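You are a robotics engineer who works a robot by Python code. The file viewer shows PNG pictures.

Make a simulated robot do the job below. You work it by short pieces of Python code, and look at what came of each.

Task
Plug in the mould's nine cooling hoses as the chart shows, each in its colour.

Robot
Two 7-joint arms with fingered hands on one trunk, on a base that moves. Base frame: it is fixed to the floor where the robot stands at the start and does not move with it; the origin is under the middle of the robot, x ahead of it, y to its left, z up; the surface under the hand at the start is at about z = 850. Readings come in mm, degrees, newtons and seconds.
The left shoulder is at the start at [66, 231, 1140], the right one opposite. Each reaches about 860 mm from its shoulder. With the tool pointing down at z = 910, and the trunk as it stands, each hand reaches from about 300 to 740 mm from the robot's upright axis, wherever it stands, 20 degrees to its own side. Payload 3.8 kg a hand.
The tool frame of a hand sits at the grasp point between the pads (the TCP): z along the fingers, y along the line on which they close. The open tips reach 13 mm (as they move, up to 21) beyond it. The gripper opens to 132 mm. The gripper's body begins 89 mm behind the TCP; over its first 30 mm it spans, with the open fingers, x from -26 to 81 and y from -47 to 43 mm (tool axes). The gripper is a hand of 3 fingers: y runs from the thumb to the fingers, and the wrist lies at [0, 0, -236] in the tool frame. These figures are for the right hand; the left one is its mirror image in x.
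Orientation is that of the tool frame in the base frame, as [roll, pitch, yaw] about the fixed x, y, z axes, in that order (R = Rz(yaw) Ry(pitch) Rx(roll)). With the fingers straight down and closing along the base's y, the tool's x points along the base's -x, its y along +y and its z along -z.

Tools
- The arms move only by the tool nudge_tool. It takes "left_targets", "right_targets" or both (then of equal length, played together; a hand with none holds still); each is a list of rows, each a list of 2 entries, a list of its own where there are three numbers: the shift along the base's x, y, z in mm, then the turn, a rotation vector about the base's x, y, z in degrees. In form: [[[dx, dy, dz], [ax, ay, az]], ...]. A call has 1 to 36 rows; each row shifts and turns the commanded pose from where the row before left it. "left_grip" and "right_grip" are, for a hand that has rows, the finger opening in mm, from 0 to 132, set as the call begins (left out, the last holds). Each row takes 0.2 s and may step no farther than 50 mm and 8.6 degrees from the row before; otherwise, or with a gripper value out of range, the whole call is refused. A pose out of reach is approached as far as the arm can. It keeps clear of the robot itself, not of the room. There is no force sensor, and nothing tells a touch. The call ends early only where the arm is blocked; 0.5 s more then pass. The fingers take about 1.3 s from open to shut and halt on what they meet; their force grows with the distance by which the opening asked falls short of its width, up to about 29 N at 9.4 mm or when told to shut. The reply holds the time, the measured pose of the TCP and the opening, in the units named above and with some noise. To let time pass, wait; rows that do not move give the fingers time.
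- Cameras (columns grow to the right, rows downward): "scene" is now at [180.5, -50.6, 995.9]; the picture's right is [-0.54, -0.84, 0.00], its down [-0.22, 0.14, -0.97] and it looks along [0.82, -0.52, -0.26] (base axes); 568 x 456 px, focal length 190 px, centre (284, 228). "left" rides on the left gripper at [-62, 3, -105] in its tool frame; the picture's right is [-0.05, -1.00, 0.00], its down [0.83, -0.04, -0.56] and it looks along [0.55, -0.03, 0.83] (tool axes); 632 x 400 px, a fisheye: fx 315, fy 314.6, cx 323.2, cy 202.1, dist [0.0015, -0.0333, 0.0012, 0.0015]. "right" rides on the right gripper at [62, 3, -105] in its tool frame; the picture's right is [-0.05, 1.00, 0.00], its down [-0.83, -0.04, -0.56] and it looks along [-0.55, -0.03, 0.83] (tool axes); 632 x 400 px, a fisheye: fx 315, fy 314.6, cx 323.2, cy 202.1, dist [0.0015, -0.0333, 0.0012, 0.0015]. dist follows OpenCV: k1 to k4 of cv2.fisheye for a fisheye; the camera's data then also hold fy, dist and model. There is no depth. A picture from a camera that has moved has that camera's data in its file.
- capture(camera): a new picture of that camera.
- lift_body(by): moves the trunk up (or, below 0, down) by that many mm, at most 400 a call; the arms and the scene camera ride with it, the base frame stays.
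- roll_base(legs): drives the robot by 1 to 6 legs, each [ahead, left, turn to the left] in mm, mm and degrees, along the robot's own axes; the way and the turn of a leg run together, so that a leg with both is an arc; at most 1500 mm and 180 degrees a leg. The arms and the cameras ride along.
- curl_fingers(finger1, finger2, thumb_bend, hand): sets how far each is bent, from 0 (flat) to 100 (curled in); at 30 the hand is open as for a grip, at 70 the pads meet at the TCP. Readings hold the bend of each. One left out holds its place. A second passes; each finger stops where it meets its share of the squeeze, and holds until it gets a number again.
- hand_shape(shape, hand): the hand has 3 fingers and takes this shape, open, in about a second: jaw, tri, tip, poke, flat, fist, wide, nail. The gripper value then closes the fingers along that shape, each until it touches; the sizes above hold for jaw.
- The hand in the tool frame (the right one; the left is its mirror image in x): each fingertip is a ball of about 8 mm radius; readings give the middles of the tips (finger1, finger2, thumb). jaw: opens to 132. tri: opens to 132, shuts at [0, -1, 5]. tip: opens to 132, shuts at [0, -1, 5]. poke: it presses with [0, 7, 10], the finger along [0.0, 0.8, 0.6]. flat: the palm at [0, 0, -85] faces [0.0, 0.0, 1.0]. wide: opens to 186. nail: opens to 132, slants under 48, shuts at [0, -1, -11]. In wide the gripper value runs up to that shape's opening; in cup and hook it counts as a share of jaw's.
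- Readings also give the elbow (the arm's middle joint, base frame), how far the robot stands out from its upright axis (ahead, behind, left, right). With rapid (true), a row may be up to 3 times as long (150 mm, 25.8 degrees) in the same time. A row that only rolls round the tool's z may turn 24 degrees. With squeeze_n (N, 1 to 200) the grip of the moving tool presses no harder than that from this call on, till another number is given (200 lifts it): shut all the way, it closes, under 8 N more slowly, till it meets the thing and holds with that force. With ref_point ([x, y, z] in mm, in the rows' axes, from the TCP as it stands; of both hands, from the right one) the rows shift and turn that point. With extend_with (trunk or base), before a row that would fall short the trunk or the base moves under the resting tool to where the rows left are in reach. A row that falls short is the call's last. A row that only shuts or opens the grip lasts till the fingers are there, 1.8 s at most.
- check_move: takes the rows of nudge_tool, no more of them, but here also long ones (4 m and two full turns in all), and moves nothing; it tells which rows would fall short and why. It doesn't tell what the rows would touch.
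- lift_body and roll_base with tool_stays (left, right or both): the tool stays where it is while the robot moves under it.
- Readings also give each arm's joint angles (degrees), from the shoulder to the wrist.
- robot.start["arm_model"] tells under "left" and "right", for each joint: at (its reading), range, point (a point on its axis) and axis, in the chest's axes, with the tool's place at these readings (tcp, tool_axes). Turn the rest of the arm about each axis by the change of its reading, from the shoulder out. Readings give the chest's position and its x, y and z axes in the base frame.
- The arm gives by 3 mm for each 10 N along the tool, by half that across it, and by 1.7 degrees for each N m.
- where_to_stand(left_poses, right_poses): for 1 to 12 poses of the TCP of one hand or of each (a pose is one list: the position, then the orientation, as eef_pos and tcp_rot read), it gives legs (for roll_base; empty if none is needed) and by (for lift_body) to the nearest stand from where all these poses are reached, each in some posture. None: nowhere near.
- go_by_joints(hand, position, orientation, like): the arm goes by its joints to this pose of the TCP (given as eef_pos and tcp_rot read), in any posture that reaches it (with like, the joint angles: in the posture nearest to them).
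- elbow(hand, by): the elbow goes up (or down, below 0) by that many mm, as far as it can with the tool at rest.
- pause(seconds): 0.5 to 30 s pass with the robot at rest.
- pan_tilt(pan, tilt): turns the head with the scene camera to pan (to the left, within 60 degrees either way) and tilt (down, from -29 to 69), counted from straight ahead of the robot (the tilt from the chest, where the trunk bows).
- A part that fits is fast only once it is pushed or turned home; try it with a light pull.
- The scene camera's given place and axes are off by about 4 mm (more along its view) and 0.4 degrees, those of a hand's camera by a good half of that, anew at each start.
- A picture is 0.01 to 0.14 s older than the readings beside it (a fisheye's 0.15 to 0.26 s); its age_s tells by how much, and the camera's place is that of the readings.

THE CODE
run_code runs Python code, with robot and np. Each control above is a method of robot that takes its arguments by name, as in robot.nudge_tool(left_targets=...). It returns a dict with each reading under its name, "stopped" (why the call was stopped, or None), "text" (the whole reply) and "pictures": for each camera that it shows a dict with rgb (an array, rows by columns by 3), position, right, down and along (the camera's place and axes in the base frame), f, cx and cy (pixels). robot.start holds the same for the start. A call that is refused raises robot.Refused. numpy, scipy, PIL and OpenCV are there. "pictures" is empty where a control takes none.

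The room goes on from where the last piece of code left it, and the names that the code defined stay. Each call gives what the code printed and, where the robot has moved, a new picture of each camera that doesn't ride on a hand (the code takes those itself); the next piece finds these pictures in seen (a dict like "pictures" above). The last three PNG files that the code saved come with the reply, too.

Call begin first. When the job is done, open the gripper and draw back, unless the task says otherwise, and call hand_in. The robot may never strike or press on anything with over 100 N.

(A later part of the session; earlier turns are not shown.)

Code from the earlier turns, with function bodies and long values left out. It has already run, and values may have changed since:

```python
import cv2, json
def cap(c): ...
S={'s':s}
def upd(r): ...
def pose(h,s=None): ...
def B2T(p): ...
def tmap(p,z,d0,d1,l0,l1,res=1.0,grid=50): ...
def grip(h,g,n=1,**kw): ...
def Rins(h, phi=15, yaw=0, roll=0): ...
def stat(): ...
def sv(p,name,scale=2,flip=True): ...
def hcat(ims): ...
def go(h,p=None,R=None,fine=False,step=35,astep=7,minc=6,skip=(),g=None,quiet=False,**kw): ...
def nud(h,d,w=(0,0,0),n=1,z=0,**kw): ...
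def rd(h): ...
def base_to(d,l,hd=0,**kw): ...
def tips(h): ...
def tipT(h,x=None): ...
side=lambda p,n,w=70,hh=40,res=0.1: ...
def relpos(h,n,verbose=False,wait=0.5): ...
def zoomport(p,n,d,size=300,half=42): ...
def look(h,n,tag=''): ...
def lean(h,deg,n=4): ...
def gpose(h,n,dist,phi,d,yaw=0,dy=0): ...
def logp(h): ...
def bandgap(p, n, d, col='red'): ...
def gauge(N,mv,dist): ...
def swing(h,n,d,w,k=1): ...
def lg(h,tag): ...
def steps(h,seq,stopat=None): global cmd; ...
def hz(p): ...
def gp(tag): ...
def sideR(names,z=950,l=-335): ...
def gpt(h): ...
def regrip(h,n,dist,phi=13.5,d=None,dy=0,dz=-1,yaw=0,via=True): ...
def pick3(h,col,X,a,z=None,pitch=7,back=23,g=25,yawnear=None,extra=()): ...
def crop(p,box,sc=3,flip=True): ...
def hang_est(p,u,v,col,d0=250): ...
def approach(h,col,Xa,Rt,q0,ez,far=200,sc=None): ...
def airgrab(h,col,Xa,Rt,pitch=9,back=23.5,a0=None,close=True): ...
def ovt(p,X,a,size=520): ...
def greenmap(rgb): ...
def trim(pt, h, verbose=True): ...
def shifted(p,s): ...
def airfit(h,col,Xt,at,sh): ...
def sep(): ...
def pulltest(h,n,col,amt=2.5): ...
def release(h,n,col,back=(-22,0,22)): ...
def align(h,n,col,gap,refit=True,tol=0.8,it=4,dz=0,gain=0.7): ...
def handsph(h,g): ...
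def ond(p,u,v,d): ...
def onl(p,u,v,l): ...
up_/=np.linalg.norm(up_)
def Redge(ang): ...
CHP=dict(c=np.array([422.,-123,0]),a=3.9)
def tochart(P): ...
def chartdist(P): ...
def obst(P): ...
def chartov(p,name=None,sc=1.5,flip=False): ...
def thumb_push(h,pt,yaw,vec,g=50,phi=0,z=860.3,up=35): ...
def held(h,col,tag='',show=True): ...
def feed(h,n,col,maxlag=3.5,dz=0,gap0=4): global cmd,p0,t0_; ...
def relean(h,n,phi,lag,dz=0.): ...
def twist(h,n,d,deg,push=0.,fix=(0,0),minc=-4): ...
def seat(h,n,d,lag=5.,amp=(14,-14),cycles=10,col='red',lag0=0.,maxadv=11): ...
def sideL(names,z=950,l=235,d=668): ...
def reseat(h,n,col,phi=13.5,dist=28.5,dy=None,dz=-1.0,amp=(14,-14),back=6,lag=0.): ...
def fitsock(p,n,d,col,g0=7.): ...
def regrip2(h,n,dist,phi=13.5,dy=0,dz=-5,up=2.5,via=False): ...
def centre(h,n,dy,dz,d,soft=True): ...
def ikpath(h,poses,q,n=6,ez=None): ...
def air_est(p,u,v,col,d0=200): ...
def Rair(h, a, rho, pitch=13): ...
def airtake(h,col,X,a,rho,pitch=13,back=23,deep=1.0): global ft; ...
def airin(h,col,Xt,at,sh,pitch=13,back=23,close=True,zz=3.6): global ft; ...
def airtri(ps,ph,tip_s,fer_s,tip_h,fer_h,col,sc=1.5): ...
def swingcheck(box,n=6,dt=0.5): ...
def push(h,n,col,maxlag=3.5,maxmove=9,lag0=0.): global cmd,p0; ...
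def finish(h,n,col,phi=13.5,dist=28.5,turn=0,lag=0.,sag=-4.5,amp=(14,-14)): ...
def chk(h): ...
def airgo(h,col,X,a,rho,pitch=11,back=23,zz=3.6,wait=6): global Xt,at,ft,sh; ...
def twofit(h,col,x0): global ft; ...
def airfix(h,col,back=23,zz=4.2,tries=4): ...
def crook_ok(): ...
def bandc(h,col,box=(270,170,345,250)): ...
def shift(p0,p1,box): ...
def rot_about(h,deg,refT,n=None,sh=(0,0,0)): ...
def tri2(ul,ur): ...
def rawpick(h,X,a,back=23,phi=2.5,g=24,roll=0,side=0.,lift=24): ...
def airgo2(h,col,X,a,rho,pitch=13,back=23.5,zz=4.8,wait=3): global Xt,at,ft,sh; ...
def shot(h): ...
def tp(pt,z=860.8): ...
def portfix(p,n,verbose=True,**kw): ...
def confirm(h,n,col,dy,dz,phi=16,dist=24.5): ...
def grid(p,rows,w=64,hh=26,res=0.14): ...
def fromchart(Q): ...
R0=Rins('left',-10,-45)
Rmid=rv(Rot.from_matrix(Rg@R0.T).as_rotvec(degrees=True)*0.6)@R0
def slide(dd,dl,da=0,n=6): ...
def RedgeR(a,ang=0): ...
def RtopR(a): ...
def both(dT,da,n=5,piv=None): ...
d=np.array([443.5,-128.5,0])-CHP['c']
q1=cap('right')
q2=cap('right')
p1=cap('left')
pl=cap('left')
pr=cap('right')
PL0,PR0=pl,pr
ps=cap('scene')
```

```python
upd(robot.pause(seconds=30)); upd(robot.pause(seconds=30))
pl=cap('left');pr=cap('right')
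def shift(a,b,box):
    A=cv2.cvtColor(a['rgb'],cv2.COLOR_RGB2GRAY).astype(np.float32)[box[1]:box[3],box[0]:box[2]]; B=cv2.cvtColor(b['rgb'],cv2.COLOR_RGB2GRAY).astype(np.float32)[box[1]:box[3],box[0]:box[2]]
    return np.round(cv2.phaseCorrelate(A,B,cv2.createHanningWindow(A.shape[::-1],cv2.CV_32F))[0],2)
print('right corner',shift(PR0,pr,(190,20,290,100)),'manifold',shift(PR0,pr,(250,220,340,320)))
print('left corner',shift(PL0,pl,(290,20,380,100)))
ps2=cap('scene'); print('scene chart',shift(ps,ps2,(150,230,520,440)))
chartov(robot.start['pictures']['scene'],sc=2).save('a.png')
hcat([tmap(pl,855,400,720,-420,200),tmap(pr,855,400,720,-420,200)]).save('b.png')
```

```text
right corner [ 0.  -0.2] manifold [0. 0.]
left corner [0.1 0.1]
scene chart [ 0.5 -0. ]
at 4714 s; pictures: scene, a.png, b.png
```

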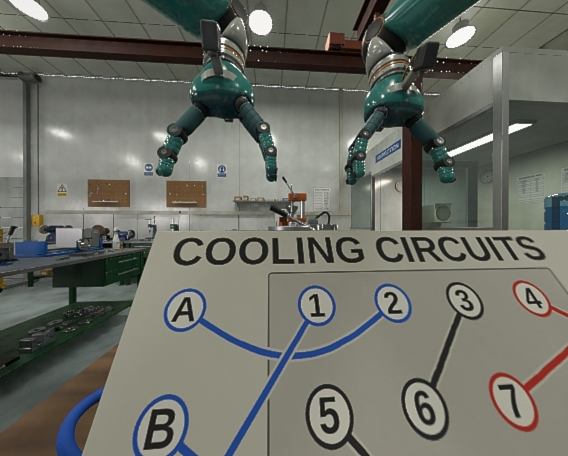

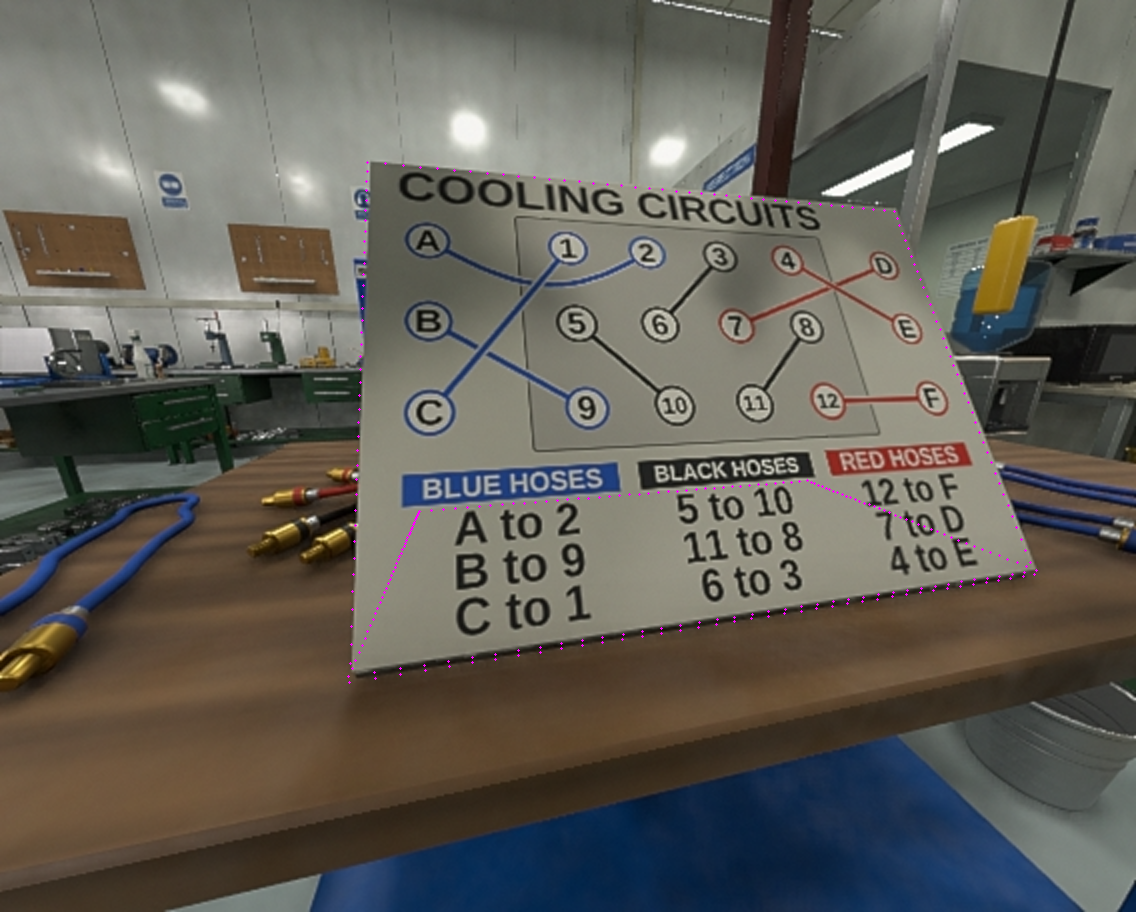

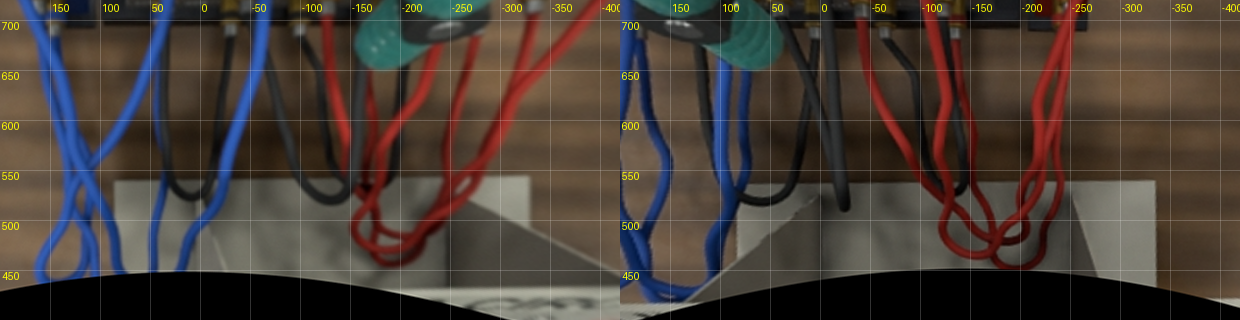

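```python
go('right',[630,-330,1200],Rins('right',20,50),g=31)
go('right',[660,-330,1090],Rins('right',25,85),minc=25)
go('right',[674,-330,975],Rins('right',25,85),fine=True,minc=25)
upd(robot.pause(seconds=0.6))
pr=cap('right'); grid(pr,[['7','8','E'],['11','12','F']]).save('a.png')
go('right',[660,-330,1100],Rins('right',25,85),minc=25)
go('right',[620,-330,1260],Rins('right',10,45),minc=25)
go('left',[630,200,1200],Rins('left',10,-45),g=50)
go('left',[665,233,1110],Rins('left',22,-87),minc=25)
go('left',[676,233,1005],Rins('left',22,-87),fine=True,minc=25)
upd(robot.pause(seconds=0.6))
pl=cap('left'); grid(pl,[['A','1','2'],['B','5','6'],['C','9','10']]).save('b.png'); sv(pl,'c.png',2,False)
```

```text
right T [ 630.4 -328.6 1199.6] err [ 0.4  1.4 -0.4] ang 0.1 q [ 134   84 -115   85  -51   78   61] open 27.2 clr (119.4, 'chart', 'dj') path 92.4
right T [ 659.8 -328.3 1090.3] err [-0.2  1.7  0.3] ang 0.4 q [ 112   76 -110   71  -39   77   13] open 30.4 clr (63.2, 'red', 'tip') path 65.1
right T [ 673.3 -328.5  975.5] err [-0.7  1.5  0.5] ang 0.2 q [ 101   72 -111   70  -38   65    7] open 30.4 clr (61.1, 'red', 'tip') path 62.4
right T [ 657.4 -331.2 1099.3] err [-2.6 -1.2 -0.7] ang 0.1 q [ 116   77 -111   72  -39   78   14] open 30.4 clr (66.7, 'red', 'tip') path 61.2
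right T [ 622.6 -329.  1260.2] err [2.6 1.  0.2] ang 0.5 q [ 140   74 -116   73  -51   93   66] open 30.4 clr (158.0, 'chart', 'tip') path 72.0
left T [ 630.   200.8 1200.6] err [0.  0.8 0.6] ang 0.3 q [125  65 -95  83 -59  87  86] open 47.0 clr (118.8, 'blue', 'tip') path 100.6
left T [ 666.2  231.4 1107.3] err [ 1.2 -1.6 -2.7] ang 0.2 q [105  66 -87  73 -53  81  29] open 48.9 clr (66.8, 'blue', 'tip') path 68.6
left T [ 676.2  232.4 1004.9] err [ 0.2 -0.6 -0.1] ang 0.2 q [ 97  64 -91  75 -54  70  26] open 49.0 clr (67.6, 'blue', 'tip') path 66.8
at 4733 s; pictures: scene, a.png, b.png, c.png
```

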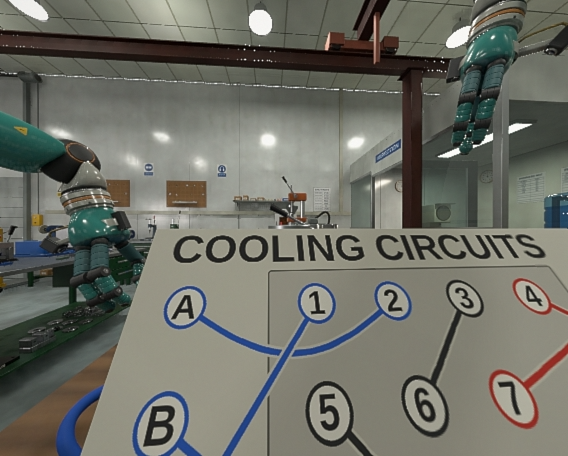

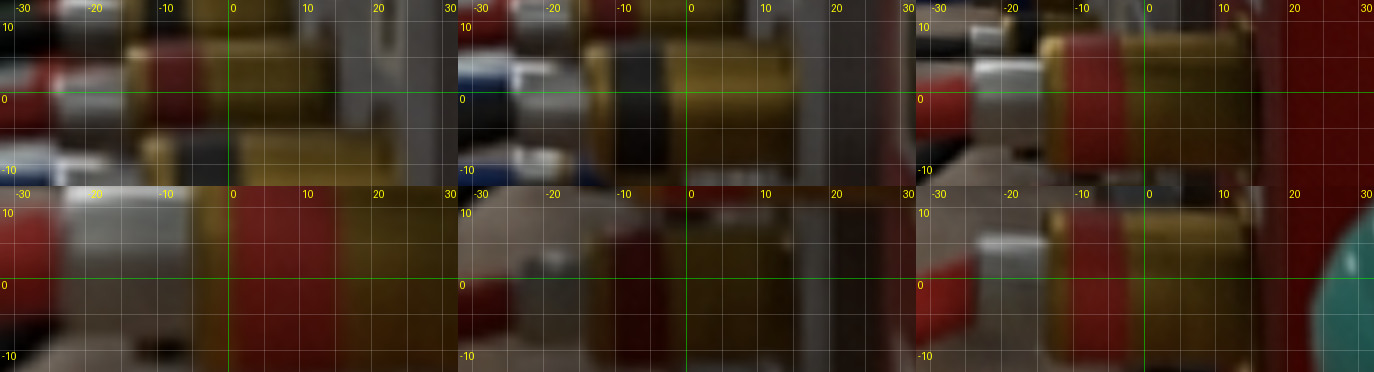

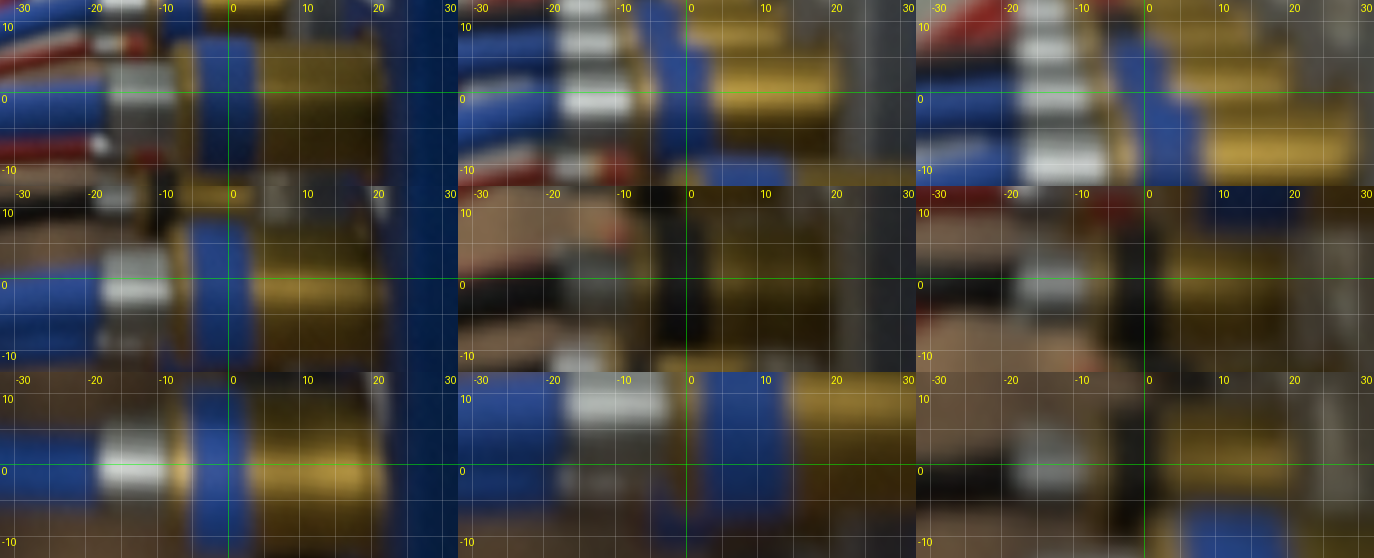

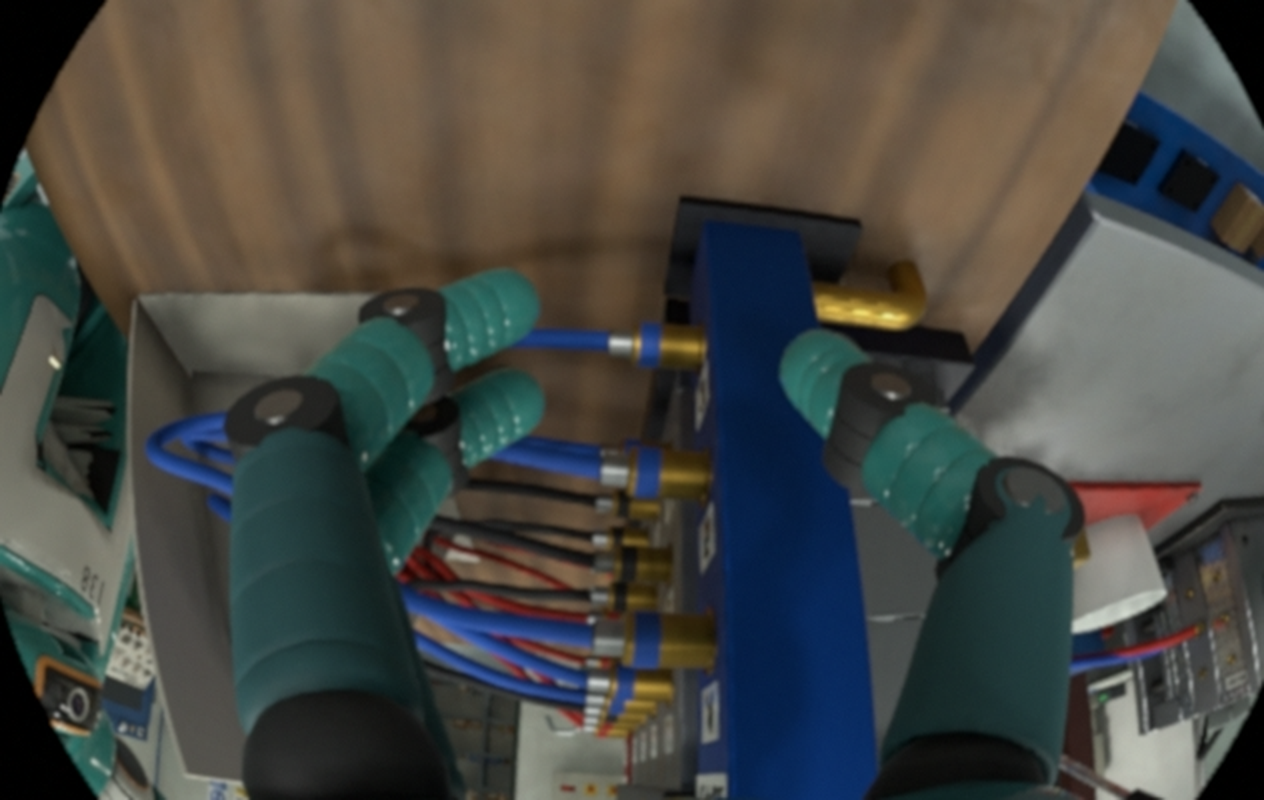

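```python
go('left',[665,233,1120],Rins('left',22,-87),minc=25)
go('left',[600,200,1270],Rins('left',5,-40),minc=25)
go('left',[590,120,1280],Rins('left',0,-10),g=120,minc=25)
go('right',[590,-240,1280],Rins('right',0,10),g=120,minc=25)
base_to(0,-5)
upd(robot.pause(seconds=1.0)); stat()
pl=cap('left');pr=cap('right');ps=cap('scene')
chartov(pl,sc=2,flip=True).save('a.png');chartov(pr,sc=2,flip=True).save('b.png');chartov(ps,sc=2).save('c.png')
```

```text
left T [ 667.4  232.8 1119.5] err [ 2.4 -0.2 -0.5] ang 0.4 q [107  66 -88  72 -52  83  30] open 49.0 clr (69.7, 'blue', 'tip') path 67.8
left T [ 598.9  198.8 1272.1] err [-1.1 -1.2  2.1] ang 0.2 q [133  62 -95  75 -54 101  91] open 49.0 clr (180.5, 'chart', 'tip') path 75.5
left T [ 591.1  121.3 1275.6] err [ 1.1  1.3 -4.4] ang 0.3 q [ 137   48 -100   68  -48  101  125] open 120.1 clr (158.3, 'chart', 'tip') path 154.4
right T [ 590.  -241.  1282.9] err [ 0.  -1.   2.9] ang 0.5 q [ 147   61 -121   73  -43   99  110] open 118.8 clr (164.1, 'chart', 'tip') path 142.4
base [ 2.6 -1.2  1.5] None
t 4742.0 base [ 2.4 -1.1  1.5] chest [ -18.    -1.5 1185.4]
  left [ 459.9  124.3 1276.9] q [137.1, 48.6, -100.2, 68.3, -47.9, 101.2, 124.7] elbow [ 235.4  309.5 1434.9] open 120.1 clear 397
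  right [ 461.  -238.  1280.3] q [146.7, 61.2, -121.4, 73.2, -43.3, 98.7, 110.4] elbow [ 200.1 -368.8 1452. ] open 118.8 clear 397
at 4742 s; pictures: scene, a.png, b.png, c.png
```

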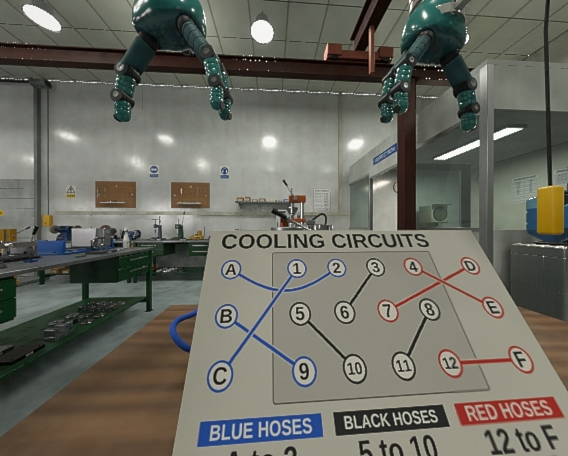

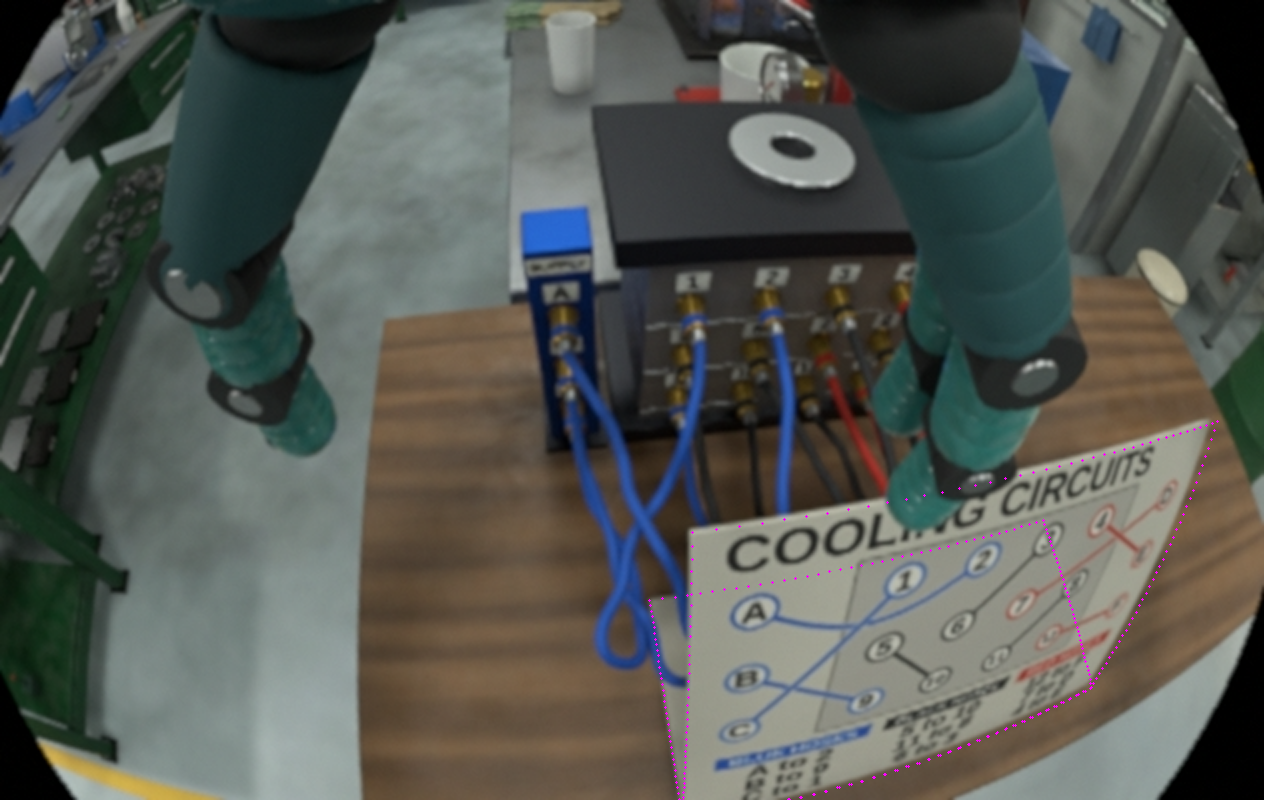

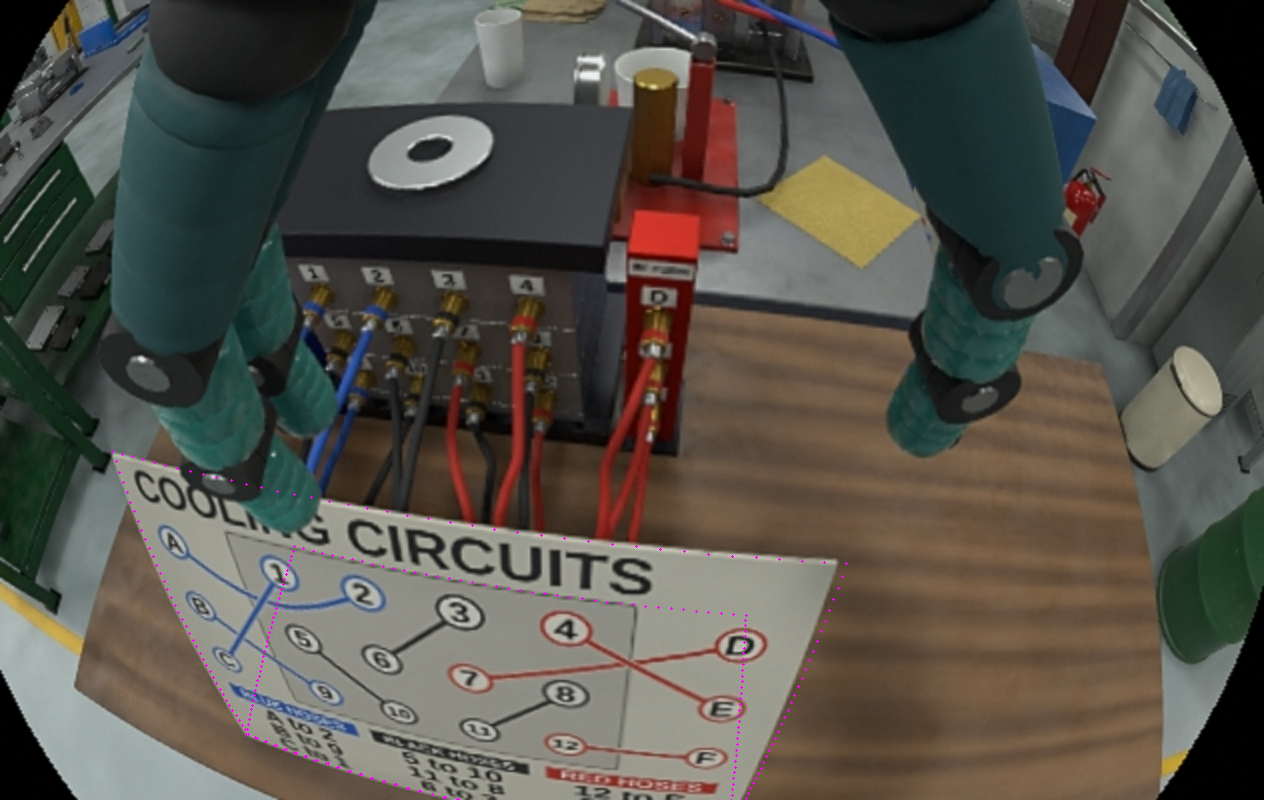

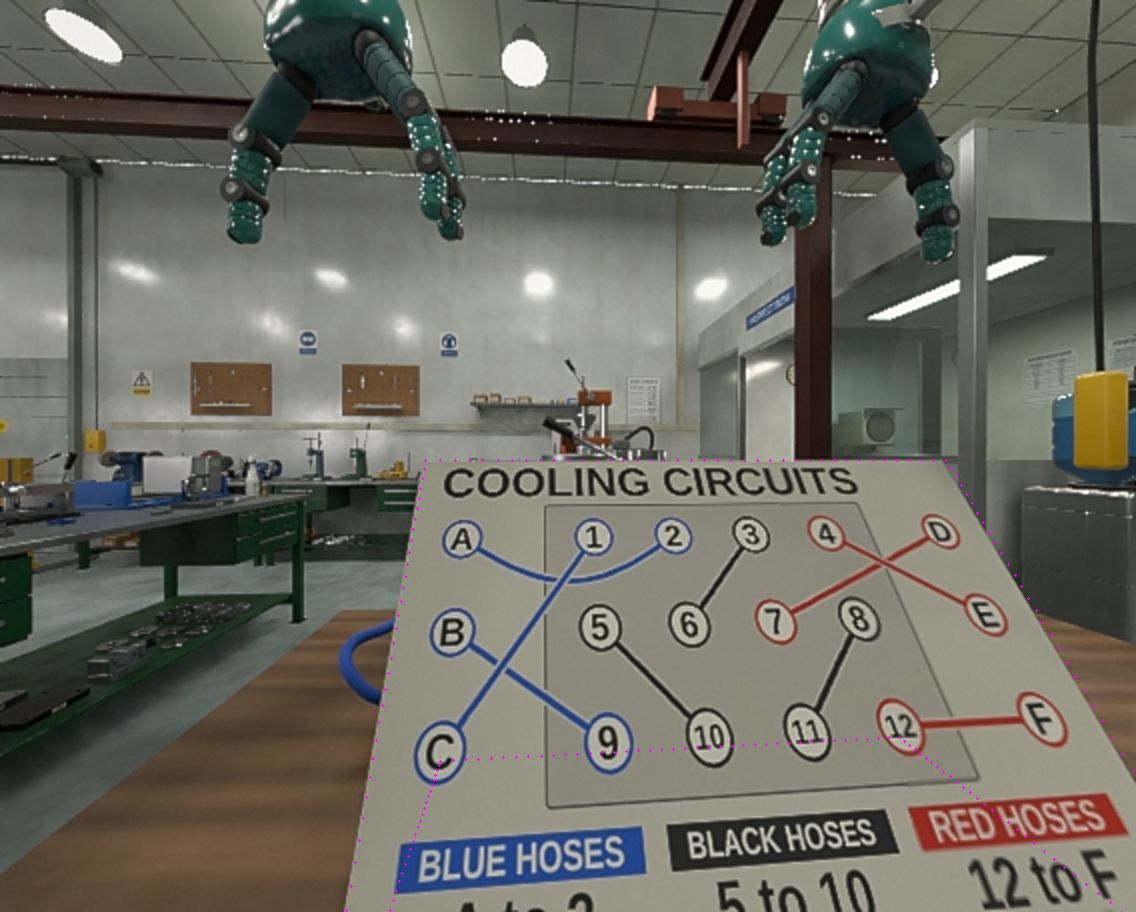

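Request:
hand_in()

```text
Handed in.
```

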